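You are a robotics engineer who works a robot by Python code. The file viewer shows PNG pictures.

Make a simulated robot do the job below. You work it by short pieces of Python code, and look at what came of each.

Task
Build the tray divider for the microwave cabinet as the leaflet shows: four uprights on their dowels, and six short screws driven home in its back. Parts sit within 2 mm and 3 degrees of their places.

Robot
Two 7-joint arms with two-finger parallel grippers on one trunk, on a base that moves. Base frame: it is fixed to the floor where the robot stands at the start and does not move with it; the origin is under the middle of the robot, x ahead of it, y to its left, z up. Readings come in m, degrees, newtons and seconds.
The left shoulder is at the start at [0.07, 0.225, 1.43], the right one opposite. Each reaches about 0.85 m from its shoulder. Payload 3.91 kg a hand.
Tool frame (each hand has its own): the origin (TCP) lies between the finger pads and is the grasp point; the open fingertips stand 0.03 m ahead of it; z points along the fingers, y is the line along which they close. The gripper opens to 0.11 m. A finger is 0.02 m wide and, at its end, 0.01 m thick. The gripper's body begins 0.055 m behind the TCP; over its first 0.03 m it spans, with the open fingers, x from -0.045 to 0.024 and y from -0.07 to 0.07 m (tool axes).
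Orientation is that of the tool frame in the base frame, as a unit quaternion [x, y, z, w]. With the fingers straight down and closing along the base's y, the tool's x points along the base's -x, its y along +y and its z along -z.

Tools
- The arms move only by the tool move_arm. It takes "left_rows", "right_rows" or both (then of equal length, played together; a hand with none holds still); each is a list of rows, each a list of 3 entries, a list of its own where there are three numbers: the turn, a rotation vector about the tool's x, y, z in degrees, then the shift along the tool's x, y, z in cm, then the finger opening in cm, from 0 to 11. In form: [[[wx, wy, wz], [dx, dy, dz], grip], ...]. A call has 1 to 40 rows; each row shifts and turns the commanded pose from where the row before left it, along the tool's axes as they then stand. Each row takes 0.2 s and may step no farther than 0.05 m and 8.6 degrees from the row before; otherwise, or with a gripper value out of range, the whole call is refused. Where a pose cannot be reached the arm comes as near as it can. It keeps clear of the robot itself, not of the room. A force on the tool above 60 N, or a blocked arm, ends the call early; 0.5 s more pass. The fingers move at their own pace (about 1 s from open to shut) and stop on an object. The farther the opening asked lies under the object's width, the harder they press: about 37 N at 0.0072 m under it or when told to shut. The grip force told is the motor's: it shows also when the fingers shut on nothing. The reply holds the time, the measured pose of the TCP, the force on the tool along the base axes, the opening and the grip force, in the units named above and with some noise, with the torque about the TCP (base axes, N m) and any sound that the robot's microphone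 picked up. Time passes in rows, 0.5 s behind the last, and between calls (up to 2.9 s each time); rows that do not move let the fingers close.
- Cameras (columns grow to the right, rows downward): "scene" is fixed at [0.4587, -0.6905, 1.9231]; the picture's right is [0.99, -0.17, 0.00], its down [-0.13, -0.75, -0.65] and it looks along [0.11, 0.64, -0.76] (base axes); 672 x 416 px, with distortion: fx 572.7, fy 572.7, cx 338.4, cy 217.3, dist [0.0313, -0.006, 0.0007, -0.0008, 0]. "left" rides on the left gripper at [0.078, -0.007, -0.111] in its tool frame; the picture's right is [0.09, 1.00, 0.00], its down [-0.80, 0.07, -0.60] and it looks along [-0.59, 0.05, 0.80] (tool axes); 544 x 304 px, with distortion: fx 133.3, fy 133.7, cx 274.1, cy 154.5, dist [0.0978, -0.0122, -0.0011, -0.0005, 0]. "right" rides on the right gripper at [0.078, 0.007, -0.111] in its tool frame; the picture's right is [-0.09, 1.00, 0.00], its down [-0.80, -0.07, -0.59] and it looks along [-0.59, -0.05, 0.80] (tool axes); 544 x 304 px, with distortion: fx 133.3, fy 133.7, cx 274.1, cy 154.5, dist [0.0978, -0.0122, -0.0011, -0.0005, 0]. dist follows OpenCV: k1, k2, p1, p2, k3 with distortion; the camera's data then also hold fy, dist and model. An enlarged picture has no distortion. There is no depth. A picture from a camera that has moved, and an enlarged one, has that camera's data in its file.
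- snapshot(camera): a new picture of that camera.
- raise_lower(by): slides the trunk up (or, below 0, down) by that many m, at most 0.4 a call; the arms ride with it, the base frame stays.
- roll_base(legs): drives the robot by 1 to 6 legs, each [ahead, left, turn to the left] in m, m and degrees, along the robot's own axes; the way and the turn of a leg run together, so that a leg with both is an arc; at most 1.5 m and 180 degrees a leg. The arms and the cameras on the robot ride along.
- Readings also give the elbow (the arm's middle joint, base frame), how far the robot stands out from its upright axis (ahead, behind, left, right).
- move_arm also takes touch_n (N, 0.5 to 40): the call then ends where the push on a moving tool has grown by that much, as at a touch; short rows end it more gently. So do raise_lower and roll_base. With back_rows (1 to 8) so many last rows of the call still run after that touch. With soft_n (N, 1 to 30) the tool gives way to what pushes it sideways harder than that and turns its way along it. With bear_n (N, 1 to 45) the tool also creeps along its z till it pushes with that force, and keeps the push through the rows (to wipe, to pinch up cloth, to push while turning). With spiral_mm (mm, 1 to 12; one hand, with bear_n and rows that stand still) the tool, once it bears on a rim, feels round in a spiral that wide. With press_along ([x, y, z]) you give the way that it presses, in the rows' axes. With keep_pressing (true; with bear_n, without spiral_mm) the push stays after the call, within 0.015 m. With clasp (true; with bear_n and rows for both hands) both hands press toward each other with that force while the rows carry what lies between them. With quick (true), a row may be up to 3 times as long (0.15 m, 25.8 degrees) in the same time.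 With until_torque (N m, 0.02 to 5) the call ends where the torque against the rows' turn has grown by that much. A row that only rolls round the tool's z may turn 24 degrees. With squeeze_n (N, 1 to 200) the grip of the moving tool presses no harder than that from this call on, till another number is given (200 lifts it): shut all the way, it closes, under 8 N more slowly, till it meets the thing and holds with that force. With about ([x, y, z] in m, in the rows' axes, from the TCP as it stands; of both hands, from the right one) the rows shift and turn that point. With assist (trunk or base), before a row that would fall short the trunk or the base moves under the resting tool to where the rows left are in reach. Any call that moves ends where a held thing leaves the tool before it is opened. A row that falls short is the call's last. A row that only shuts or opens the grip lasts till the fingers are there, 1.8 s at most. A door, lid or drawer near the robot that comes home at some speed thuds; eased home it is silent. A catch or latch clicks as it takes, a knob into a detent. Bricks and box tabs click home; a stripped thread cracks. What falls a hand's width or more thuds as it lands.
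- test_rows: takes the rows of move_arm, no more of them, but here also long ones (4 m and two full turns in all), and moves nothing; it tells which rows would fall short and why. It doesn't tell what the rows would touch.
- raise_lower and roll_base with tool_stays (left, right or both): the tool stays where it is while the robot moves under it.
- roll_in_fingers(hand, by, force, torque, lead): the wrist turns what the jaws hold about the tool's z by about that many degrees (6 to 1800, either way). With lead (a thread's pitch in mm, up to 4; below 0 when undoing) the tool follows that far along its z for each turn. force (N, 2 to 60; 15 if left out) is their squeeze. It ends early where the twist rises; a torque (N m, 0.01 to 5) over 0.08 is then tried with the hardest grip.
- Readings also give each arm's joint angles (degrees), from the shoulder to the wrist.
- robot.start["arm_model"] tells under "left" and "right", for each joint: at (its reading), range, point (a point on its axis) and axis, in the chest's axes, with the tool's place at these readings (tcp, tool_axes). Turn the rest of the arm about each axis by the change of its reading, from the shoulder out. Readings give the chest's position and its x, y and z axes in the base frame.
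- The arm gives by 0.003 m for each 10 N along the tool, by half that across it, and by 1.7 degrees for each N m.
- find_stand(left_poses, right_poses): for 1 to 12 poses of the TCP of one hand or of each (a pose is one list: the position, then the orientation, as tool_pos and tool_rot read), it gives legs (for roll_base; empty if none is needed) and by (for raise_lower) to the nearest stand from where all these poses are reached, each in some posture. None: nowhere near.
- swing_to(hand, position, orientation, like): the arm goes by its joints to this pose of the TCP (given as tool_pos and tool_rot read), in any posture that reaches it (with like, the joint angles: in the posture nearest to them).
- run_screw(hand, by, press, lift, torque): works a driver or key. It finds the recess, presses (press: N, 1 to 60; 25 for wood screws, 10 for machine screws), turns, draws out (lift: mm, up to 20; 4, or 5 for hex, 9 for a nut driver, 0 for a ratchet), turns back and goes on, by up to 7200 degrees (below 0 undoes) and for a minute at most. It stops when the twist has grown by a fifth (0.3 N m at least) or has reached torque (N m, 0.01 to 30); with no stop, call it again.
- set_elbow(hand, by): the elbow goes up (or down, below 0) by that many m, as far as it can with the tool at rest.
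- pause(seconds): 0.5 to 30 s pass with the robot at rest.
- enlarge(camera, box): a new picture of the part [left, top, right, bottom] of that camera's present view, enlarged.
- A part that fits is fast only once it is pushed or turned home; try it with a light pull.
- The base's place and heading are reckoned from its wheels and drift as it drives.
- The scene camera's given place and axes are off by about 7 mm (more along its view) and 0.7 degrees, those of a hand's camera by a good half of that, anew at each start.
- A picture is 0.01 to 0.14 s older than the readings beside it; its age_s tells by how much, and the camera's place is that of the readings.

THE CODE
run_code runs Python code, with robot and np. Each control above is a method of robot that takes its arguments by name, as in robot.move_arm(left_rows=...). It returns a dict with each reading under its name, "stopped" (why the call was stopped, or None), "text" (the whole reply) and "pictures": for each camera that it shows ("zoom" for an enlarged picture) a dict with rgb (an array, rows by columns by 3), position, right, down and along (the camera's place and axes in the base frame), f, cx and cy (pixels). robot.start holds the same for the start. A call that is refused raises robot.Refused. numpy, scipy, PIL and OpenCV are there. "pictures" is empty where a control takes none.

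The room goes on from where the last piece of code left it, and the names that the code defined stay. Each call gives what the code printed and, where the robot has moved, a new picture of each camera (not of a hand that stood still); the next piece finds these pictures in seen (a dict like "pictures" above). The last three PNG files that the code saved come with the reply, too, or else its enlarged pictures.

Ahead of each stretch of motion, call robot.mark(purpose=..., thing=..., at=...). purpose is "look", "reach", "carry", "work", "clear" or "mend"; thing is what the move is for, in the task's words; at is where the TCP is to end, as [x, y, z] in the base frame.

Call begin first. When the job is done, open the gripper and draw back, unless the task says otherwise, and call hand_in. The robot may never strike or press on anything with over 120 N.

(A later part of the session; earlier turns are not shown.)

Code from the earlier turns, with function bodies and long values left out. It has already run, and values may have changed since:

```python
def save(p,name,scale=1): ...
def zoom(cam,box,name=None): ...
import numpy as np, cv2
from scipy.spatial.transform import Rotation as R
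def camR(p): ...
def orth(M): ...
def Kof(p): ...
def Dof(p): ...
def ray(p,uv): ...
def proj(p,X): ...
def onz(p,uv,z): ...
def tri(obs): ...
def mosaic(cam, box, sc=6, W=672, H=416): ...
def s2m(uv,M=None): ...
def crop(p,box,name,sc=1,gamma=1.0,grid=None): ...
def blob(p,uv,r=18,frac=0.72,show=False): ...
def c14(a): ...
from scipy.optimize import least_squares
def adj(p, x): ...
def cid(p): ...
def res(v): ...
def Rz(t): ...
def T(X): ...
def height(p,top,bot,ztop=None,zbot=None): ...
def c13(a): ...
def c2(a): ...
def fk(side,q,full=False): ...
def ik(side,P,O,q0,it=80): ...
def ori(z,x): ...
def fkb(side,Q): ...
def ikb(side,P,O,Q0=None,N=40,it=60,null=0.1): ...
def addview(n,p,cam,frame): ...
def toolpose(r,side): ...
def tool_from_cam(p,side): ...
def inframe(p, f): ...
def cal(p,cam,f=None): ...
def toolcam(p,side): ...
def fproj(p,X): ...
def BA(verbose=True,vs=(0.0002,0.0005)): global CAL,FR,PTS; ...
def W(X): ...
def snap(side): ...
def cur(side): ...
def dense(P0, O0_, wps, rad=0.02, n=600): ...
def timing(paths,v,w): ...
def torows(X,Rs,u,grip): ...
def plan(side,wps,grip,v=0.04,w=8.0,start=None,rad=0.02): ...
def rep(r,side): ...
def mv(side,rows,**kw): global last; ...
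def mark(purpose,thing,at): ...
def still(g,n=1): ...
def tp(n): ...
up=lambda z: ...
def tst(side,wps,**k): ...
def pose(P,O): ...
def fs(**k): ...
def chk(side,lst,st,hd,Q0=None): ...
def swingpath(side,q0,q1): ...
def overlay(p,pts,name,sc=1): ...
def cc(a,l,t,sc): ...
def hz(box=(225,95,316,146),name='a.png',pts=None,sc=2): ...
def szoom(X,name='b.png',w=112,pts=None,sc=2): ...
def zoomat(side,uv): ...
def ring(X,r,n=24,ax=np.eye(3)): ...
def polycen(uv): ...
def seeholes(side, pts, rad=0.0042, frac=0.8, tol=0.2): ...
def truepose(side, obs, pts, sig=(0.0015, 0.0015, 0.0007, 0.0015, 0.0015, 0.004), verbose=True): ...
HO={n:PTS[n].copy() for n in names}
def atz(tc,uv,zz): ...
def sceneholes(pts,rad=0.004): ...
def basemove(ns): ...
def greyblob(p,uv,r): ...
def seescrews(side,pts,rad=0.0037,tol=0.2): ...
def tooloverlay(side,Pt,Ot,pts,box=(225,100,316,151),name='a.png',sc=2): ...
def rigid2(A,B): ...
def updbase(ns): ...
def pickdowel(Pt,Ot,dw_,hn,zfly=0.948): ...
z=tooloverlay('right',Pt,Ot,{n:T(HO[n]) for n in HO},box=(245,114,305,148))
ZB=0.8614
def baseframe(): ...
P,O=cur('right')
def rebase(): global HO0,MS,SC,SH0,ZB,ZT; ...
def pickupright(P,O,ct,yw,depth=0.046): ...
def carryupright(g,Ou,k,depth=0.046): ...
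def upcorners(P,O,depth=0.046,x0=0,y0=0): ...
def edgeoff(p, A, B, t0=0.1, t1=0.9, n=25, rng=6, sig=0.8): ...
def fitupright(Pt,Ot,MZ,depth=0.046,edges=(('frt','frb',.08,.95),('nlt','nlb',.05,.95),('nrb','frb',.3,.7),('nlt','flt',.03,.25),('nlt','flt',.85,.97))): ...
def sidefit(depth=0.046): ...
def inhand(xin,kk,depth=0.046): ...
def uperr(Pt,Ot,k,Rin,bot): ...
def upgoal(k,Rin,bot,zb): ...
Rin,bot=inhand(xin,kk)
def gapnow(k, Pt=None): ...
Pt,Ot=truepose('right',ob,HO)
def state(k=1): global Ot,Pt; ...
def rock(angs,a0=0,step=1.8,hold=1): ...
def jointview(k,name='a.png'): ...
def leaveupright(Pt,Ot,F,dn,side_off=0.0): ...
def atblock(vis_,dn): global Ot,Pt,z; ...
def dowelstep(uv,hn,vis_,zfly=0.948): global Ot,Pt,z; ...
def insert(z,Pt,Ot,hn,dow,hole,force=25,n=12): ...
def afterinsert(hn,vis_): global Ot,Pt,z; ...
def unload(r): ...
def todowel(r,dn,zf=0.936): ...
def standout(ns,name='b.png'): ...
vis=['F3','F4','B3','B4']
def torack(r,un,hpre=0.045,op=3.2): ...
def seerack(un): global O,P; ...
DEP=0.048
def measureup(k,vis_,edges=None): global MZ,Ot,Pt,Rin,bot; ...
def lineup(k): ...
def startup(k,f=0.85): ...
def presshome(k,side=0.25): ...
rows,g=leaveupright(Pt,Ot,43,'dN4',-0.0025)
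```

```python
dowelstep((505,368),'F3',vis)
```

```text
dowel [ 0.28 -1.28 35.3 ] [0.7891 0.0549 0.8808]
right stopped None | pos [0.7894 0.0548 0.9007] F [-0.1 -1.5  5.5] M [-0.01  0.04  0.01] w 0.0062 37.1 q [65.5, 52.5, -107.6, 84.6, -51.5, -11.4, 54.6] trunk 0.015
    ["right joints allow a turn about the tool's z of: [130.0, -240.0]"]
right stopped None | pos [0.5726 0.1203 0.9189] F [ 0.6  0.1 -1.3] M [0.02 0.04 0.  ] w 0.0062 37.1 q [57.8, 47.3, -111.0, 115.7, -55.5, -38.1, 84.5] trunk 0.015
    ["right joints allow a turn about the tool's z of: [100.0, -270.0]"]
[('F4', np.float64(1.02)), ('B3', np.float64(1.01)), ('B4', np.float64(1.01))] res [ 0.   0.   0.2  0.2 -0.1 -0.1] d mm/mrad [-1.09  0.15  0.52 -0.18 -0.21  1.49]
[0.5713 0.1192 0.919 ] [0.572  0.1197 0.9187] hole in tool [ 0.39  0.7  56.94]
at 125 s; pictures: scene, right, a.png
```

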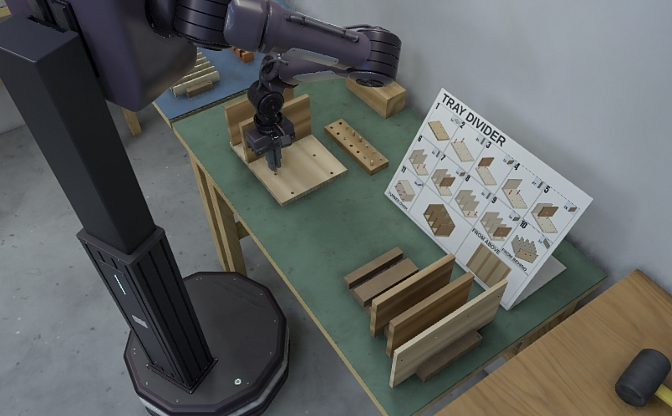

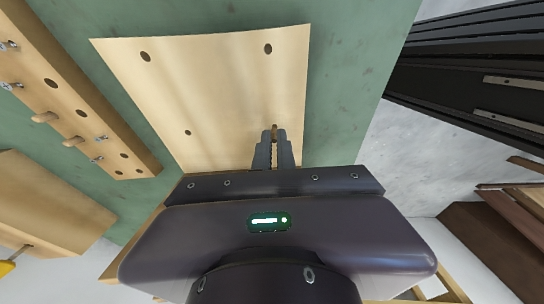

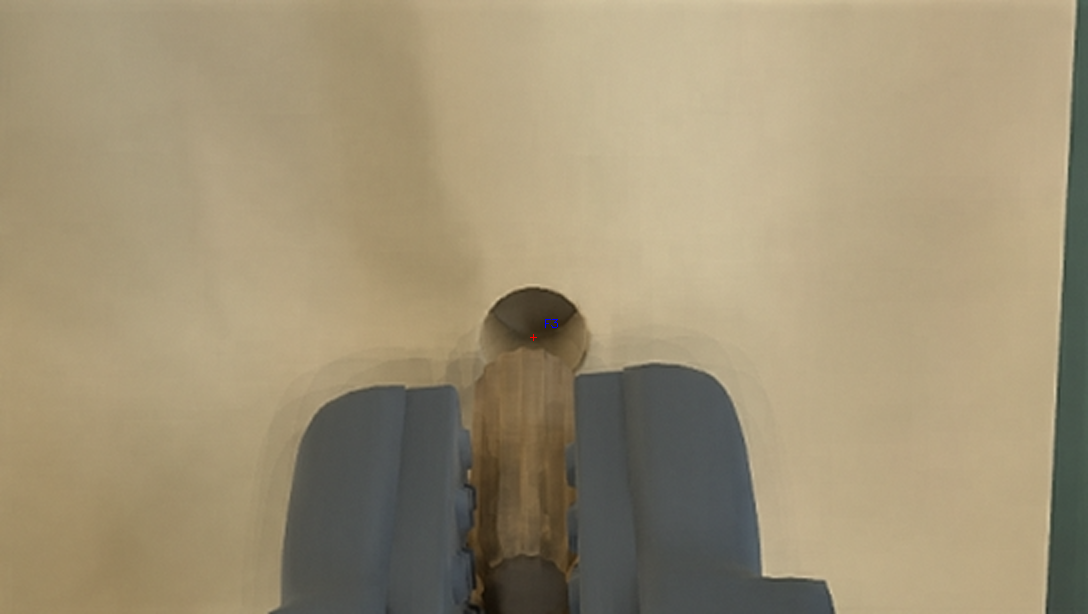

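```python
r=insert(z,Pt,Ot,'F3',(526,348),(534,287));e=afterinsert('F3',vis)
assert e[2]<41.5 and np.hypot(e[0],e[1])<3
vis=['F4','B3','B4']
r=todowel(r,'dF2');atblock(vis,'dF2');zs=standout(['F3'])
```

```text
dowel [-0.56  0.43 48.6 ] hole [ 0.41  1.13 56.94] model [ 0.39  0.7  56.94]
right stopped None | pos [0.5713 0.1208 0.8955] F [ 1.7 -1.3 18.6] M [-0.04 -0.04 -0.01] w 0.0063 36.9 q [55.3, 46.0, -111.8, 111.6, -51.0, -38.5, 80.5] trunk 0.015
    ["right joints allow a turn about the tool's z of: [280.0, -270.0]"]
[('F4', np.float64(1.03)), ('B3', np.float64(1.01)), ('B4', np.float64(1.02))] res [-0.2  0.   0.3  0.2  0.1 -0.2] d mm/mrad [-0.88 -0.29 -0.54  0.11  0.35  3.02]
[0.5713 0.1203 0.896 ] hole in tool [ 1.03  0.13 34.28]
right stopped None | pos [0.8202 0.1116 0.9161] F [1.1 1.2 0. ] M [-0.01  0.   -0.02] w 0.0181 0.0 q [67.9, 43.1, -105.4, 76.7, -56.5, -9.0, 57.0] trunk 0.015
    ["right joints allow a turn about the tool's z of: [130.0, -250.0]"]
base yaw 0.26 res {'F4': np.float64(0.03), 'B3': np.float64(0.05), 'B4': np.float64(0.04)} shift F1,B4 [ 2.55  0.53 -0.  ] [ 3.66  1.06 -0.  ]
[('B3', np.float64(1.02)), ('B4', np.float64(1.03))] res [ 0.2  0.2 -0.1 -0.1] d mm/mrad [-0.3  -0.1   0.26  0.18  0.16  1.87]
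[0.8191 0.1109 0.9156] [-0.12 -0.06  0.04]
at 132 s; pictures: scene, right, a.png, b.png
```

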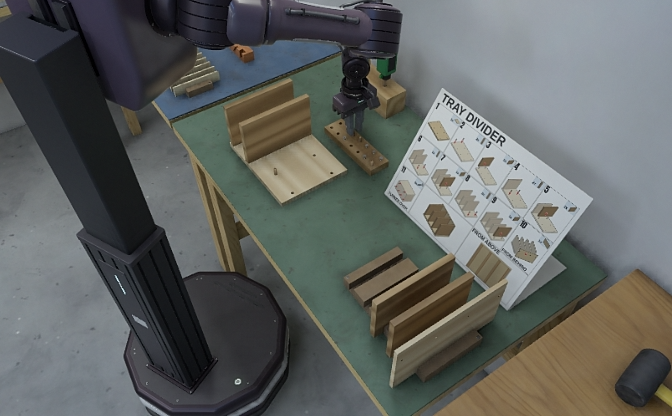

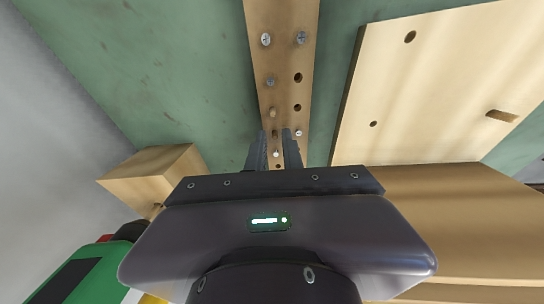

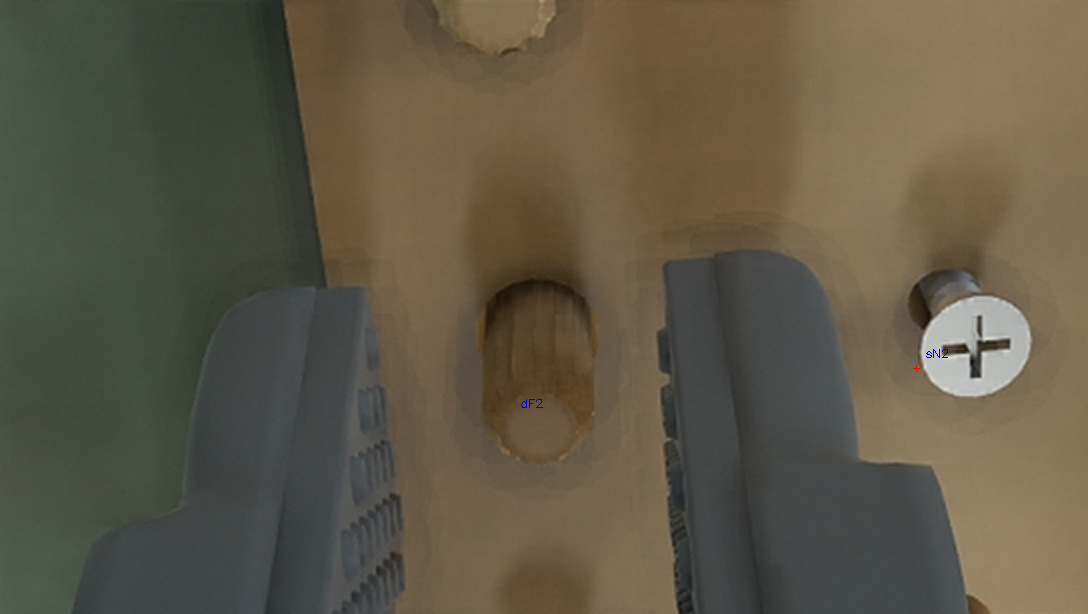

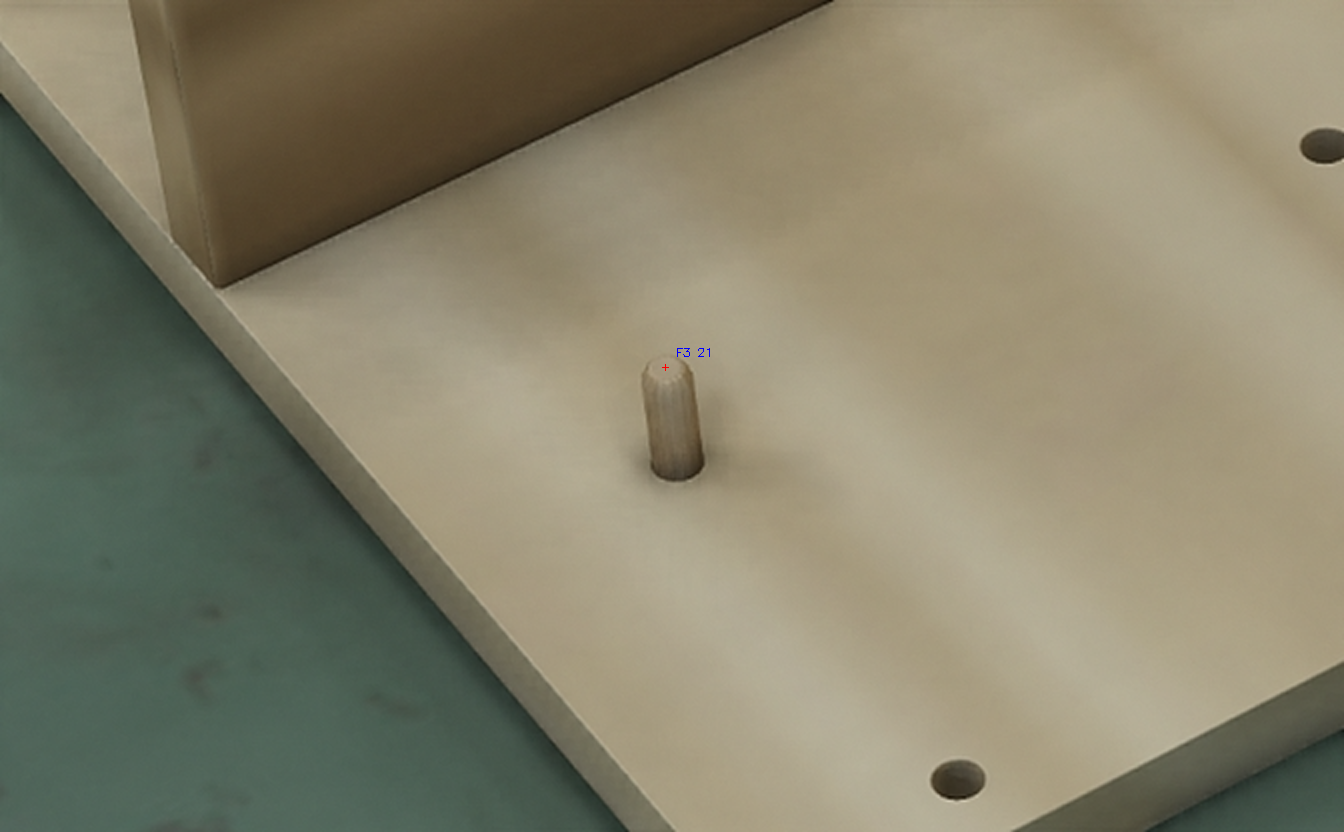

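```python
dowelstep((539,427),'B3',vis)
```

```text
dowel [-4.28  0.67 34.79] [0.8184 0.1151 0.8808]
right stopped None | pos [0.8195 0.1156 0.9006] F [ 1.  -0.5  2.5] M [-0.05 -0.1   0.  ] w 0.0064 37.1 q [66.2, 41.2, -105.4, 73.6, -55.0, -8.3, 56.1] trunk 0.015
    ["right joints allow a turn about the tool's z of: [130.0, -250.0]"]
right stopped None | pos [0.6917 0.1187 0.9202] F [ 0.2  0.  -0.4] M [ 0.02  0.04 -0.02] w 0.0063 37.2 q [64.0, 49.6, -106.6, 102.0, -56.4, -23.1, 71.6] trunk 0.015
    ["right joints allow a turn about the tool's z of: [110.0, -260.0]"]
[('F4', np.float64(1.04)), ('B4', np.float64(1.03))] res [-0.2 -0.1  0.2  0. ] d mm/mrad [-0.29 -0.11 -1.24  0.34 -0.48  0.65]
[0.691 0.118 0.919] [0.6909 0.1187 0.92  ] hole in tool [ 0.92 -0.52 58.24]
at 135 s; pictures: scene, right, a.png
```

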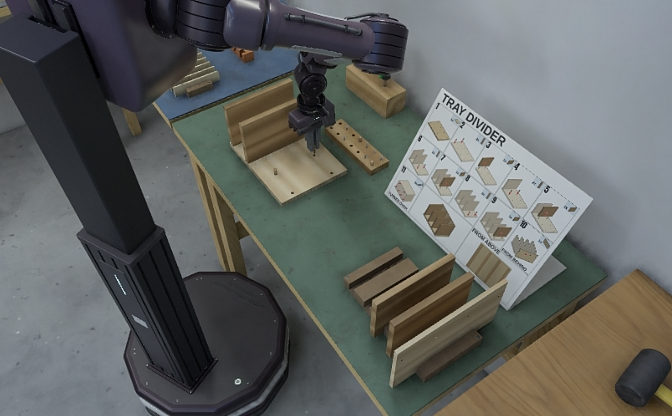

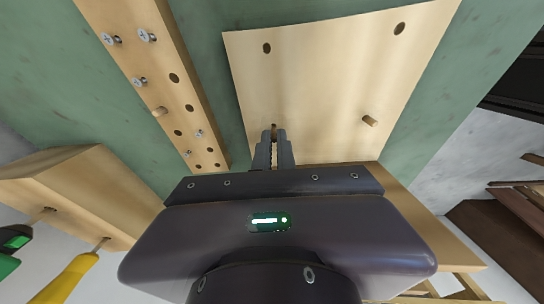

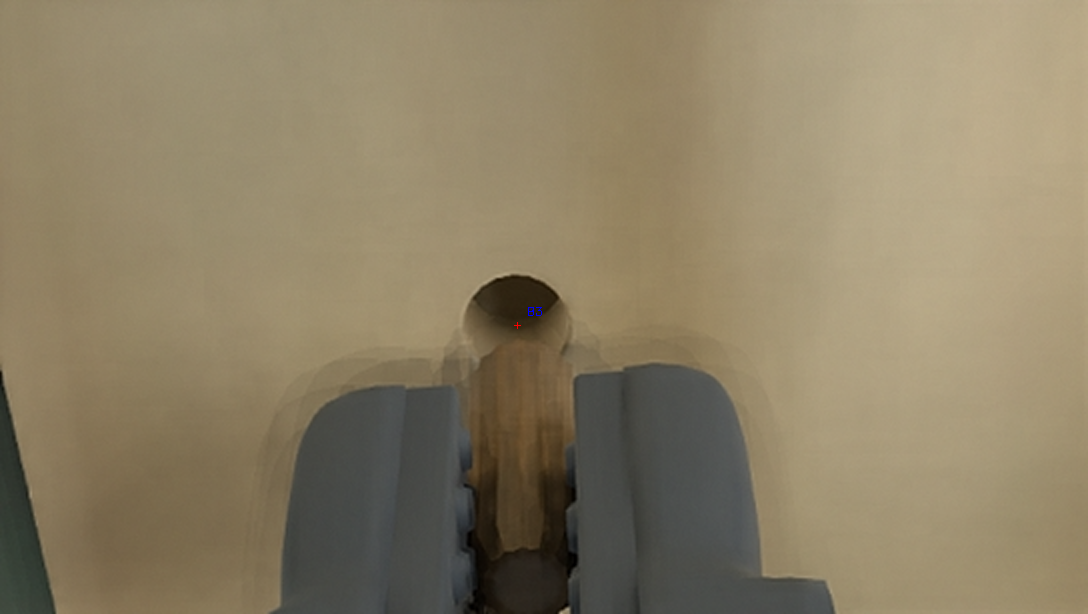

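```python
r=insert(z,Pt,Ot,'B3',(520,341),(516,275));e=afterinsert('B3',vis)
assert e[2]<41.5 and np.hypot(e[0],e[1])<3
vis=['F4','B4']
r=torack(r,'U3');ct,yw=seerack('U3');print(ct,np.degrees(yw))
updbase(vis);zs=standout(['F3','B3'])
```

```text
dowel [ 0.02  0.05 48.6 ] hole [ 0.93 -0.18 58.24] model [ 0.92 -0.52 58.24]
right stopped None | pos [0.6928 0.1194 0.8978] F [-1.4 -1.6 17.6] M [0.02 0.02 0.02] w 0.0064 37.2 q [62.3, 47.3, -108.3, 97.6, -52.7, -22.9, 69.4] trunk 0.015
    ["right joints allow a turn about the tool's z of: [110.0, -260.0]"]
[('F4', np.float64(1.04)), ('B4', np.float64(1.03))] res [-0.1 -0.1  0.1  0.1] d mm/mrad [-1.26  0.3  -0.62  0.22 -0.25  1.38]
[0.6912 0.1186 0.8974] hole in tool [ 0.6   0.13 35.69]
right stopped None | pos [ 0.5898 -0.3924  1.0255] F [ 0.4  0.1 -0.2] M [0.03 0.01 0.  ] w 0.0324 0.1 q [57.9, 123.1, -113.6, 95.1, -37.7, 13.2, -89.6] trunk 0.015
    ["right joints allow a turn about the tool's z of: [280.0, -100.0]"]
edge 25 y0 mm -7.13 deg -0.5 sd 0.01 | edge 25 y0 mm 8.33 deg -0.47 sd 0.02 | end x 100.19 model [ 0.57  0.62 42.86]
(np.float64(0.0005940012744701101), np.float64(0.0005978024461776236)) -1.7714822722283516
base yaw 0.31 res {'F4': np.float64(0.03), 'B4': np.float64(0.03)} shift F1,B4 [2.63 0.74 0.  ] [3.97 1.38 0.  ]
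at 142 s; pictures: scene, right, a.png, b.png
```

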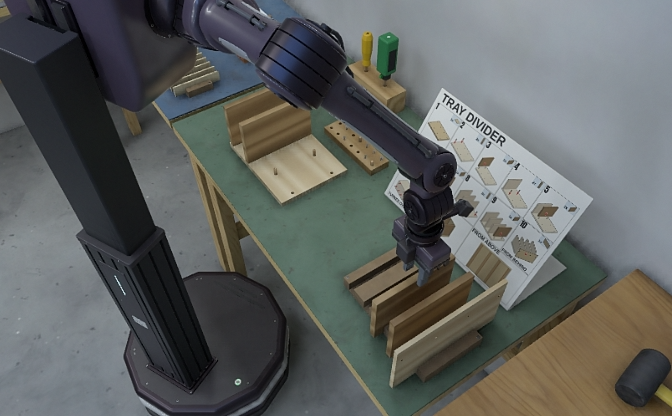

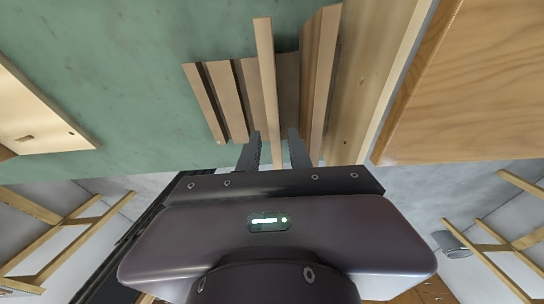

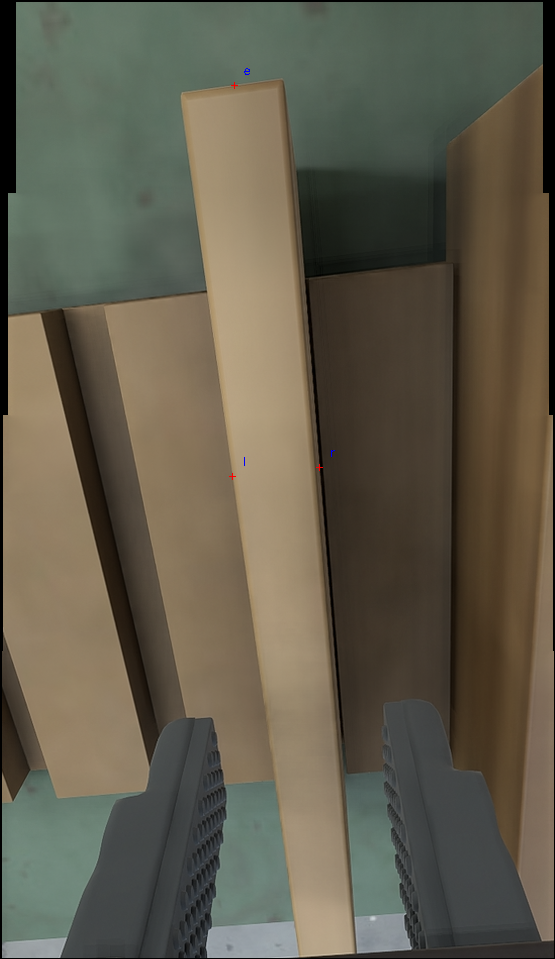

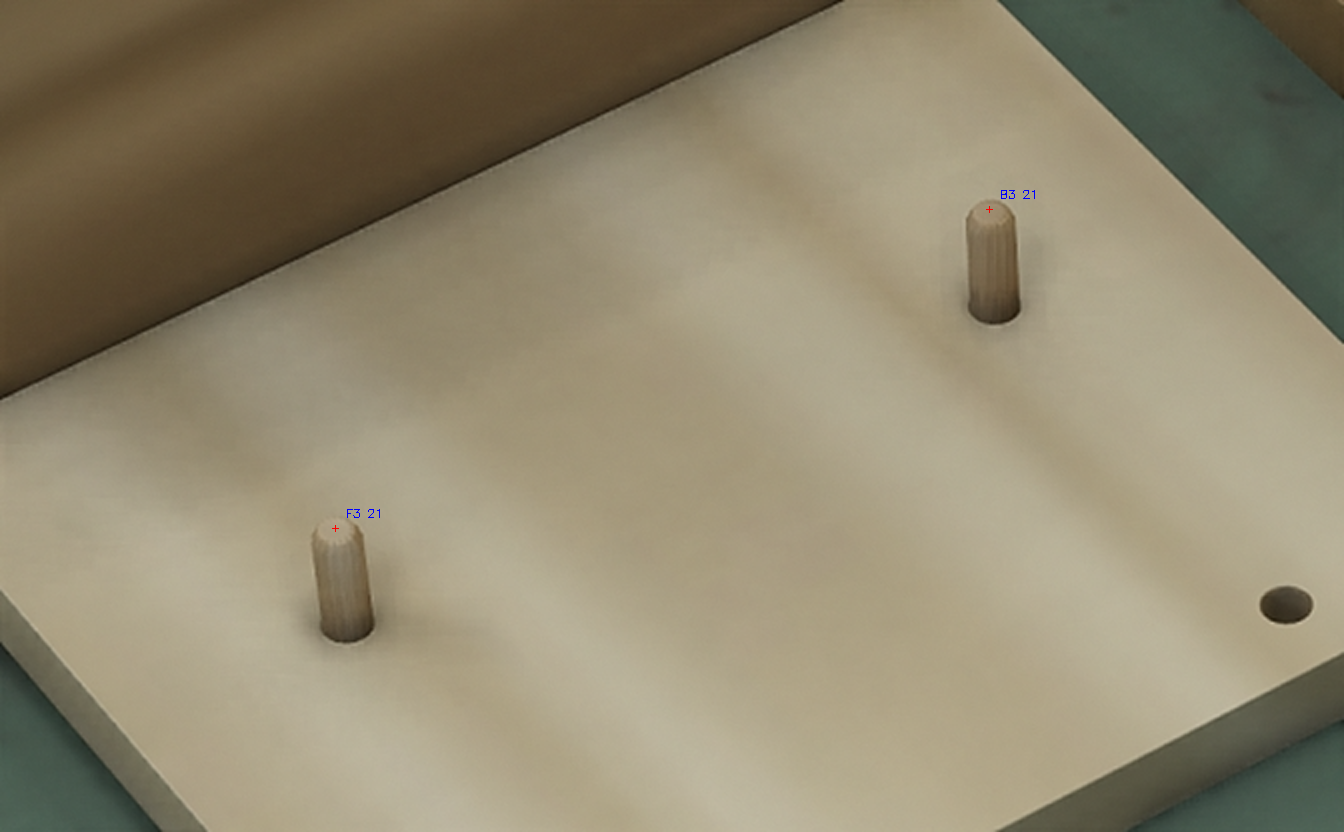

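```python
def BF():
    c,yw=baseframe();Rb=Rz(yw);return lambda x,y,zz=0: c+Rb@np.array([x,y,zz])
YU=[((T(HO[f'F{k}'])+T(HO[f'B{k}']))/2-baseframe()[0])@Rz(baseframe()[1])[:,1] for k in (1,2,3,4)];print(np.round(YU,4))
print({n:((T(HO[n])-baseframe()[0])@Rz(baseframe()[1])).round(4).tolist() for n in ('cF1','cF4','cB1','cB4','F1','B4')})
def seeedges(side,segs,Pt,Ot,rng=12,per=0.03):
    # segs in table axes; returns (tool camera, A, B, list of image points)
    out=[];p0=toolcam(snap(side),side)
    for A,B in segs:
        n=max(1,int(round(np.linalg.norm(B-A)/per)))
        for i in range(n):
            a=A+(B-A)*i/n;b=A+(B-A)*(i+1)/n;at,bt=(a-Pt)@Ot,(b-Pt)@Ot
            uv=proj(p0,(at+bt)/2)
            if not(10<uv[0]<534 and 8<uv[1]<296): continue
            tc=toolcam(zoomat(side,uv),side)
            o,nr=edgeoff(tc,at,bt,0.05,0.95,n=7,rng=rng)
            if len(o)>=4:
                m=np.median([k[2] for k in o]);o=[k for k in o if abs(k[2]-m)<1.5]
                if len(o)>=4: out.append((tc,a,b,np.array([k[1] for k in o])))
    return out
def edgepose(side,eo,P0,O0_,ob=(),pts=None,sig=(0.0015,0.0015,0.0007,0.0015,0.0015,0.004),verbose=True):
    def res(x,rep=False):
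        P=P0+x[:3];O=R.from_rotvec(x[3:]).as_matrix()@O0_;r=[]
        for tc,a,b,q in eo:
            uv=fproj(tc,(np.array([a,b])-P)@O);d=uv[1]-uv[0];d/=np.linalg.norm(d);e=(q-uv[0])@np.array([-d[1],d[0]]);r.append(e/1.5)
        if rep: print('edges',[round(float(e.mean()*1.5),1) for e in r],end=' ')
        for o in ob: r.append((fproj(toolcam(o[1],side),((T(pts[o[0]])-P)@O)[None])[0]-o[2])/0.7)
        return np.r_[np.concatenate(r),x/np.array(sig)]
    so=least_squares(res,np.zeros(6),x_scale=1e-3,loss='soft_l1',f_scale=1)
    if verbose: res(so.x,True);print('d',(so.x*1000).round(2))
    return P0+so.x[:3],R.from_rotvec(so.x[3:]).as_matrix()@O0_
def basesegs(k):
    f=BF();yl=YU[k-2]-0.0075;yk=YU[k-1]
    sg=[(f(0.1,yl-0.006),f(0.1,yk+0.048)),(f(0.085,yl),f(-0.06,yl)),(f(0.09,-0.135),f(0.02 if k==4 else -0.09,-0.135))]
    if k<4: sg+=[(f(0.1,yk-0.015),f(0.1,-0.13)),(f(-0.1,yk-0.05),f(-0.1,-0.13))]
    return sg
g,Ou=pickupright(P,O,ct,yw,DEP)
hov,Ob=carryupright(g,Ou,3,DEP)
measureup(3,vis)
Pc,Oc=cur('right');eo=seeedges('right',basesegs(3),Pc,Oc,rng=16);Pe,Oe=edgepose('right',eo,Pc,Oc);uperr(Pe,Oe,3,Rin,bot)
```

```text
[ 0.1215  0.0405 -0.0405 -0.1215]
{'cF1': [-0.0997, 0.1348, 0.0], 'cF4': [-0.0995, -0.1347, -0.0], 'cB1': [0.0999, 0.1346, 0.0], 'cB4': [0.0998, -0.1347, -0.0], 'F1': [-0.06, 0.1215, -0.0], 'B4': [0.0599, -0.1214, 0.0]}
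right stopped None | pos [ 0.5907 -0.3934  0.9369] F [ 0.1  0.7 -0.8] M [ 0.11 -0.02  0.04] w 0.0151 37.3 q [65.2, 108.3, -134.7, 84.1, -22.1, 12.9, -83.4] trunk 0.015
    ["right joints allow a turn about the tool's z of: [300.0, -100.0]"]
right stopped None | pos [0.6295 0.1182 0.9706] F [-0.3 -0.5 -2.5] M [ 0.02 -0.04  0.01] w 0.015 36.9 q [68.4, 52.4, -108.4, 119.3, -64.0, -28.5, -3.4] trunk 0.015
    ["right joints allow a turn about the tool's z of: [180.0, -180.0]"]
[('F4', np.float64(1.02)), ('B4', np.float64(1.03))] res [ 0.1 -0.4 -0.1  0.2] d mm/mrad [-0.86  0.94 -0.69  0.33 -0.02  1.37]
frt frb 25 [-0.25 -1.  ] | nlt nlb 24 [-1.75 -2.  ] | nrb frb 25 [2.5 2.5] | nlt flt 25 [3.75 3.75] | nlt flt 25 [3.5 3.5] | 
in hand: x,z mm [0.5  1.79] pitch deg 0.07 shrink [0.28 0.18] bottom x 0.6 rms 0.22
edge 25 y0 mm -6.91 deg 0.04 | edge 25 y0 mm 7.58 deg -0.04 | 
F hole minus dowel top [-2.25 -0.59  5.57] B hole minus dowel top [-2.16 -0.03  5.58] tilt [-0.01 -0.1 ]
edges [-0.0, -0.0, -0.0, 0.2, 0.1, 0.2, 0.1, -0.1, -0.1, -0.1, -0.1, -0.1, 0.0, 0.1, -0.4] d [-0.8   0.69 -0.99 -0.18  0.3   1.38]
F hole minus dowel top [-2.21 -0.89  5.28] B hole minus dowel top [-2.13 -0.32  5.25] tilt [-0.02 -0.13]
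at 149 s; pictures: scene, right, a.png
```

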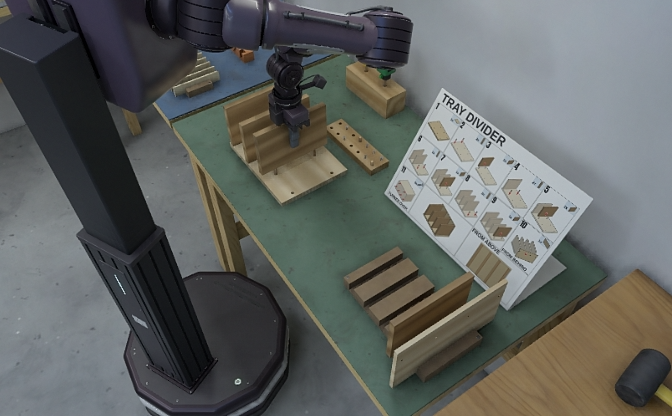

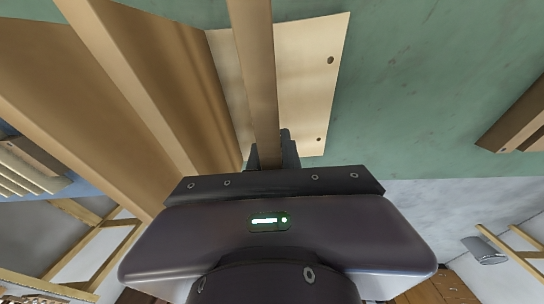

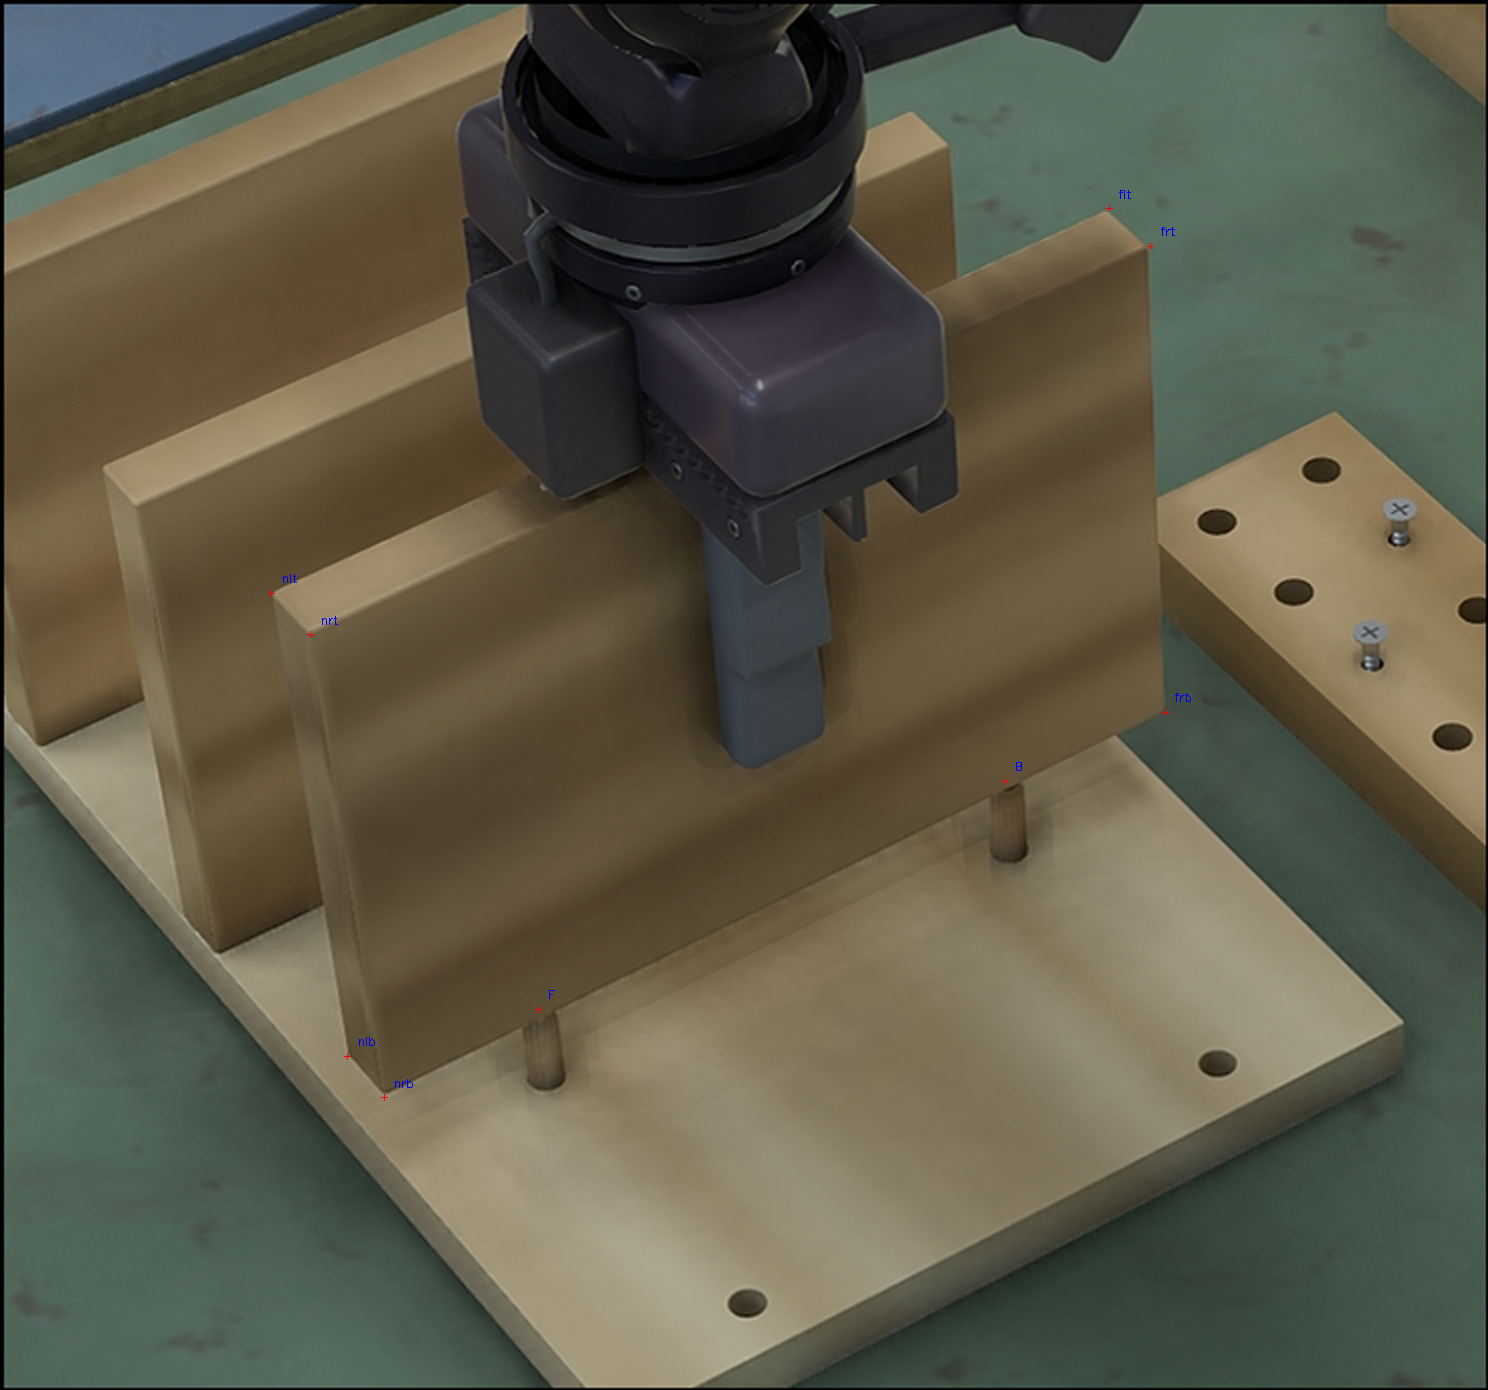

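```python
def state(k=1,verbose=False):
    global Pt,Ot
    Pc,Oc=cur('right');eo=seeedges('right',basesegs(k),Pc,Oc,rng=16)
    ob=seeholes('right',{n:HO[n] for n in vis},0.004) if vis else []
    Pt,Ot=edgepose('right',eo,Pc,Oc,ob,HO,verbose=verbose);uperr(Pt,Ot,k,Rin,bot)
bot[1]=0.0001
state(3,True)
def lineup(k,f=0.8):
    Pg,Og=upgoal(k,Rin,bot,ZB+0.021+0.0025);Pg[:2]=Pt[:2]+f*(Pg-Pt)[:2]
    r=mv('right',plan('right',[(Pg,Og)],0,v=0.004,start=(Pt,Ot)));state(k,True)
lineup(3,0.9);zs=gapnow(3)
```

```text
edges [0.0, -0.0, 0.0, 0.2, 0.2, 0.3, 0.1, -0.1, -0.0, -0.0, 0.1, 0.0, 0.1, 0.3, -0.4] d [-0.81  0.75 -1.01 -0.5   0.3   1.17]
F hole minus dowel top [-2.22 -0.6   5.26] B hole minus dowel top [-2.13 -0.06  5.23] tilt [-0.02 -0.15]
right stopped None | pos [0.6305 0.116  0.9679] F [ 1.4 -0.8 -2.4] M [ 0.   -0.02  0.01] w 0.015 37.5 q [68.1, 52.4, -108.5, 118.6, -63.4, -28.4, -4.2] trunk 0.015
    ["right joints allow a turn about the tool's z of: [180.0, -180.0]"]
edges [0.2, 0.0, 0.0, 0.2, 0.1, 0.2, -0.1, -0.1, 0.1, 0.1, 0.1, 0.2, 0.1, 0.1, -0.3] d [ 1.6   0.13 -0.87 -0.44  0.75  2.35]
F hole minus dowel top [-0.39 -1.3   1.86] B hole minus dowel top [-0.3  -0.68  1.91] tilt [ 0.01 -0.31]
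at 150 s; pictures: scene, right, b.png
```

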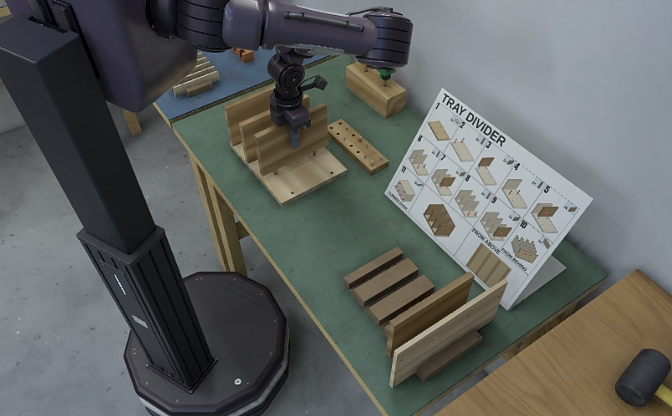

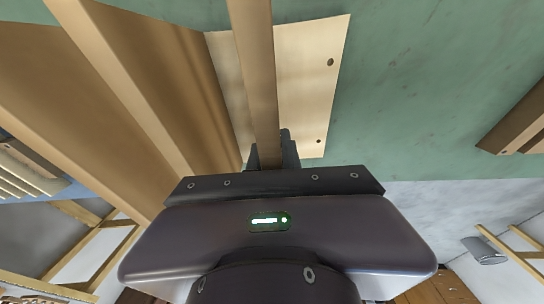

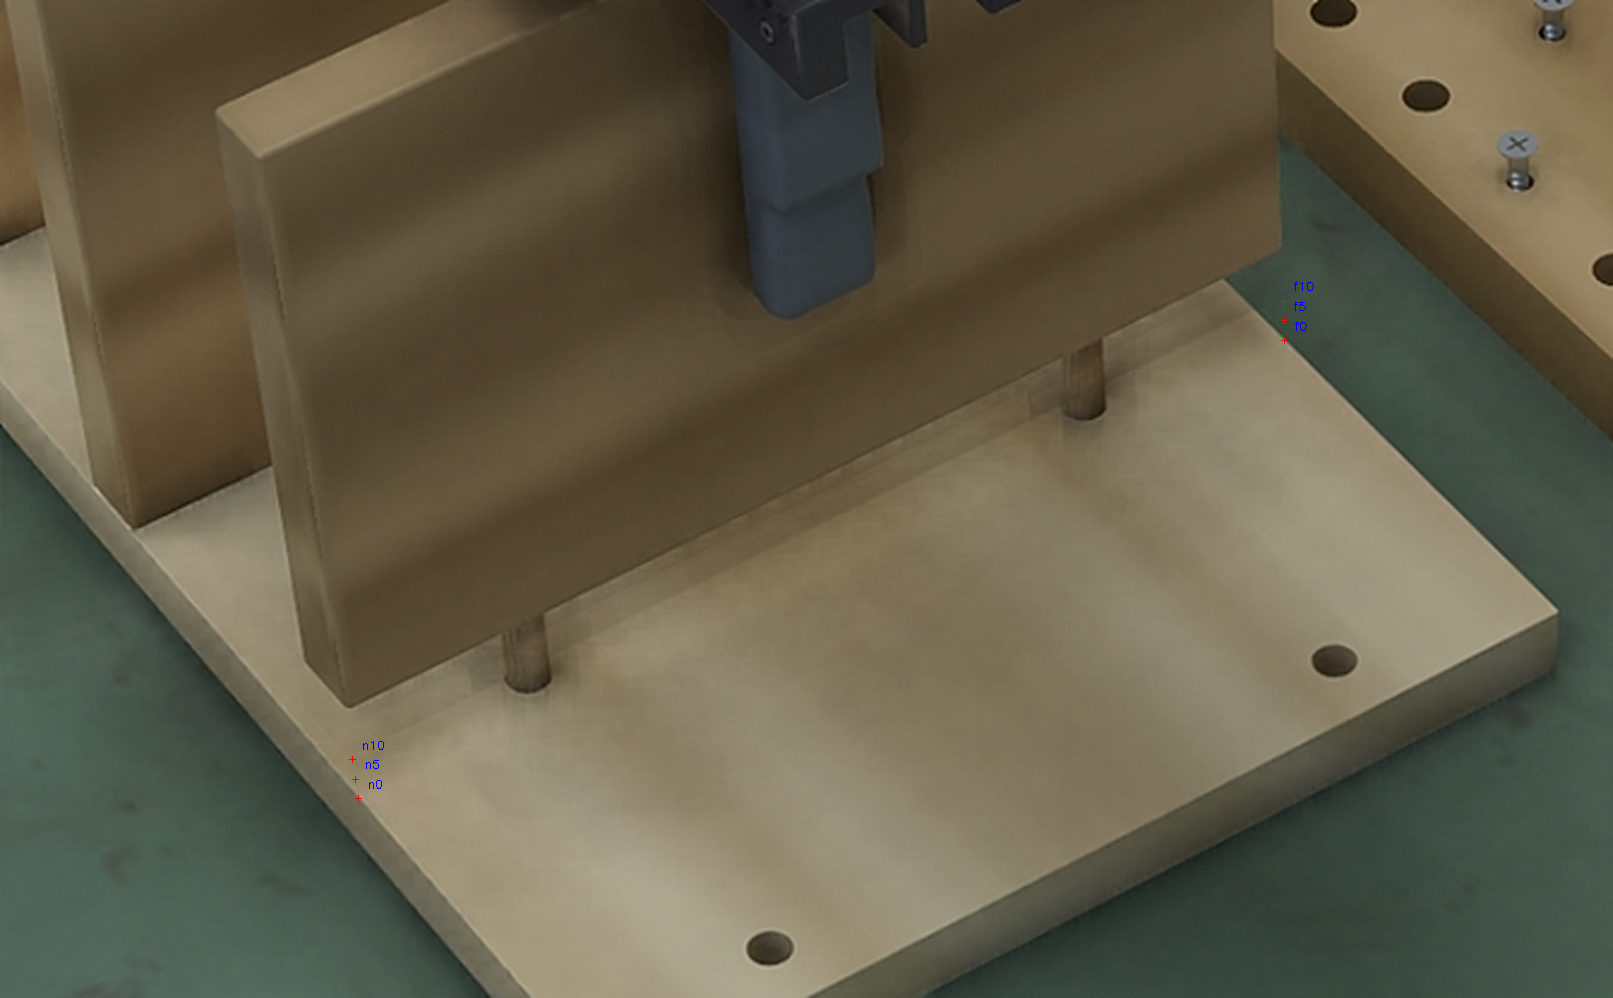

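```python
def startup(k,f=0.9):
    B=Pt+Ot@bot;u=(T(HO[f'F{k}'])+T(HO[f'B{k}']))/2;e=(np.r_[(u-B)[:2],0]@Ot)*100*f;gap=(B[2]-ZB-0.021)*100
    ax=Ot@Rin[:,0];dy=float(np.degrees(np.arctan2(ax[1],ax[0])-baseframe()[1]))
    mark('work','upright',np.r_[u[:2],ZB+0.079])
    rows=[[[0,0,dy],[float(e[0]),float(e[1]),gap*0.2],0],[[0,0,0],[0,0,gap*0.5],0]]+[[[0,0,0],[0,0,0.15],0]]*2+[[[0,0,0],[0,0,0.25],0]]*6
    r=mv('right',rows,touch_n=26);state(k);return r
r=startup(3);zs=gapnow(3)
```

```text
right stopped stopped in row 10 (right hand): the force on the tool changed by as much as was asked; the commanded pose now lies on the row's line, as far along as the tool got | pos [0.6303 0.1175 0.9582] F [ 0.1 -2.4 -1.9] M [0.09 0.03 0.1 ] w 0.015 37.4 q [66.8, 51.7, -108.6, 116.8, -61.9, -28.9, -5.3] trunk 0.017
    ["right joints allow a turn about the tool's z of: [180.0, -180.0]", "stopped in row 10 (right hand): the force on the tool changed by as much as was asked; the commanded pose now lies on the row's line, as far along as the tool got"]
F hole minus dowel top [ 0.15 -0.04 -8.39] B hole minus dowel top [ 0.24 -0.15 -8.4 ] tilt [-0.02 -0.14]
at 153 s; pictures: scene, right, b.png
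```

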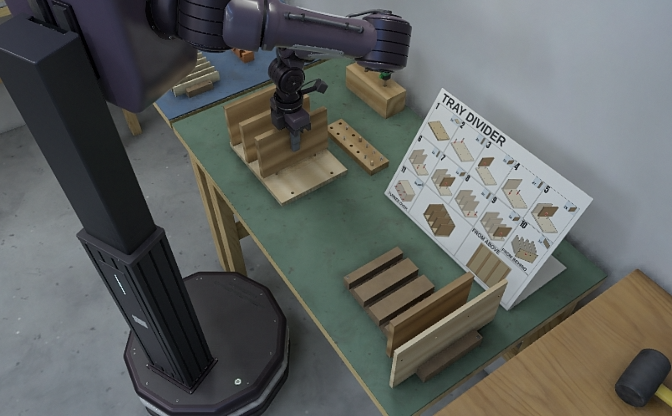

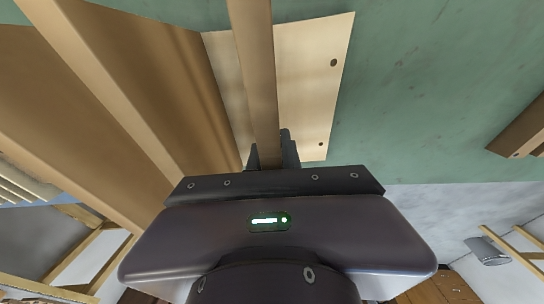

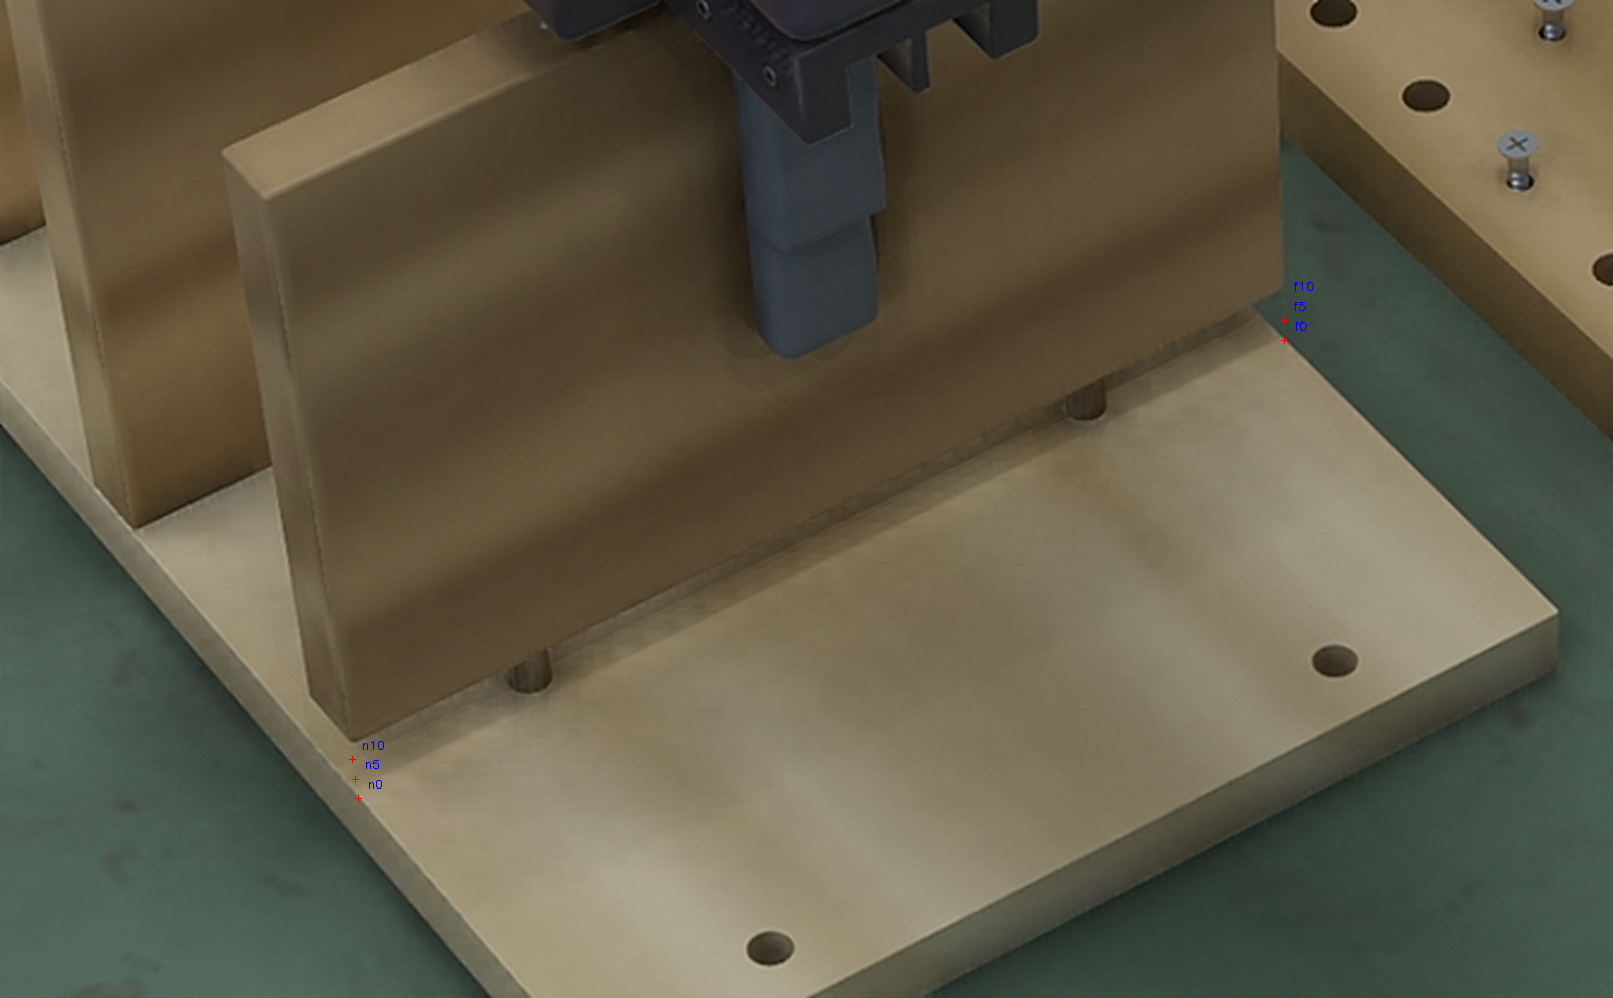

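```python
def presshome(k,side=0.3):
    rows=still(0,2)+[[[0,0,0],[0,side/2,0],0]]*2+still(0,1)+rock([4.8,-4.6,4.8,-4.6,4.8,-4.6,4.8,-4.4,0],0,step=3.2)
    print(len(rows));r=mv('right',rows,about=[0,0,0.079],bear_n=45);state(k);print(Pt.round(4));return r
r=presshome(3);zs=gapnow(3);jointview(3)
```

```text
39
right stopped None | pos [0.6294 0.1186 0.9413] F [ 0.2 -4.5 42.4] M [-0.22  0.17  0.17] w 0.015 37.2 q [63.1, 51.2, -107.2, 113.2, -59.5, -29.5, -9.1] trunk 0.017
    ["right joints allow a turn about the tool's z of: [190.0, -170.0]"]
F hole minus dowel top [ -0.2   -0.05 -25.92] B hole minus dowel top [ -0.12  -0.13 -26.3 ] tilt [-0.2  -0.03]
[0.6309 0.1189 0.9402]
at 161 s; pictures: scene, right, b.png, a.png
```

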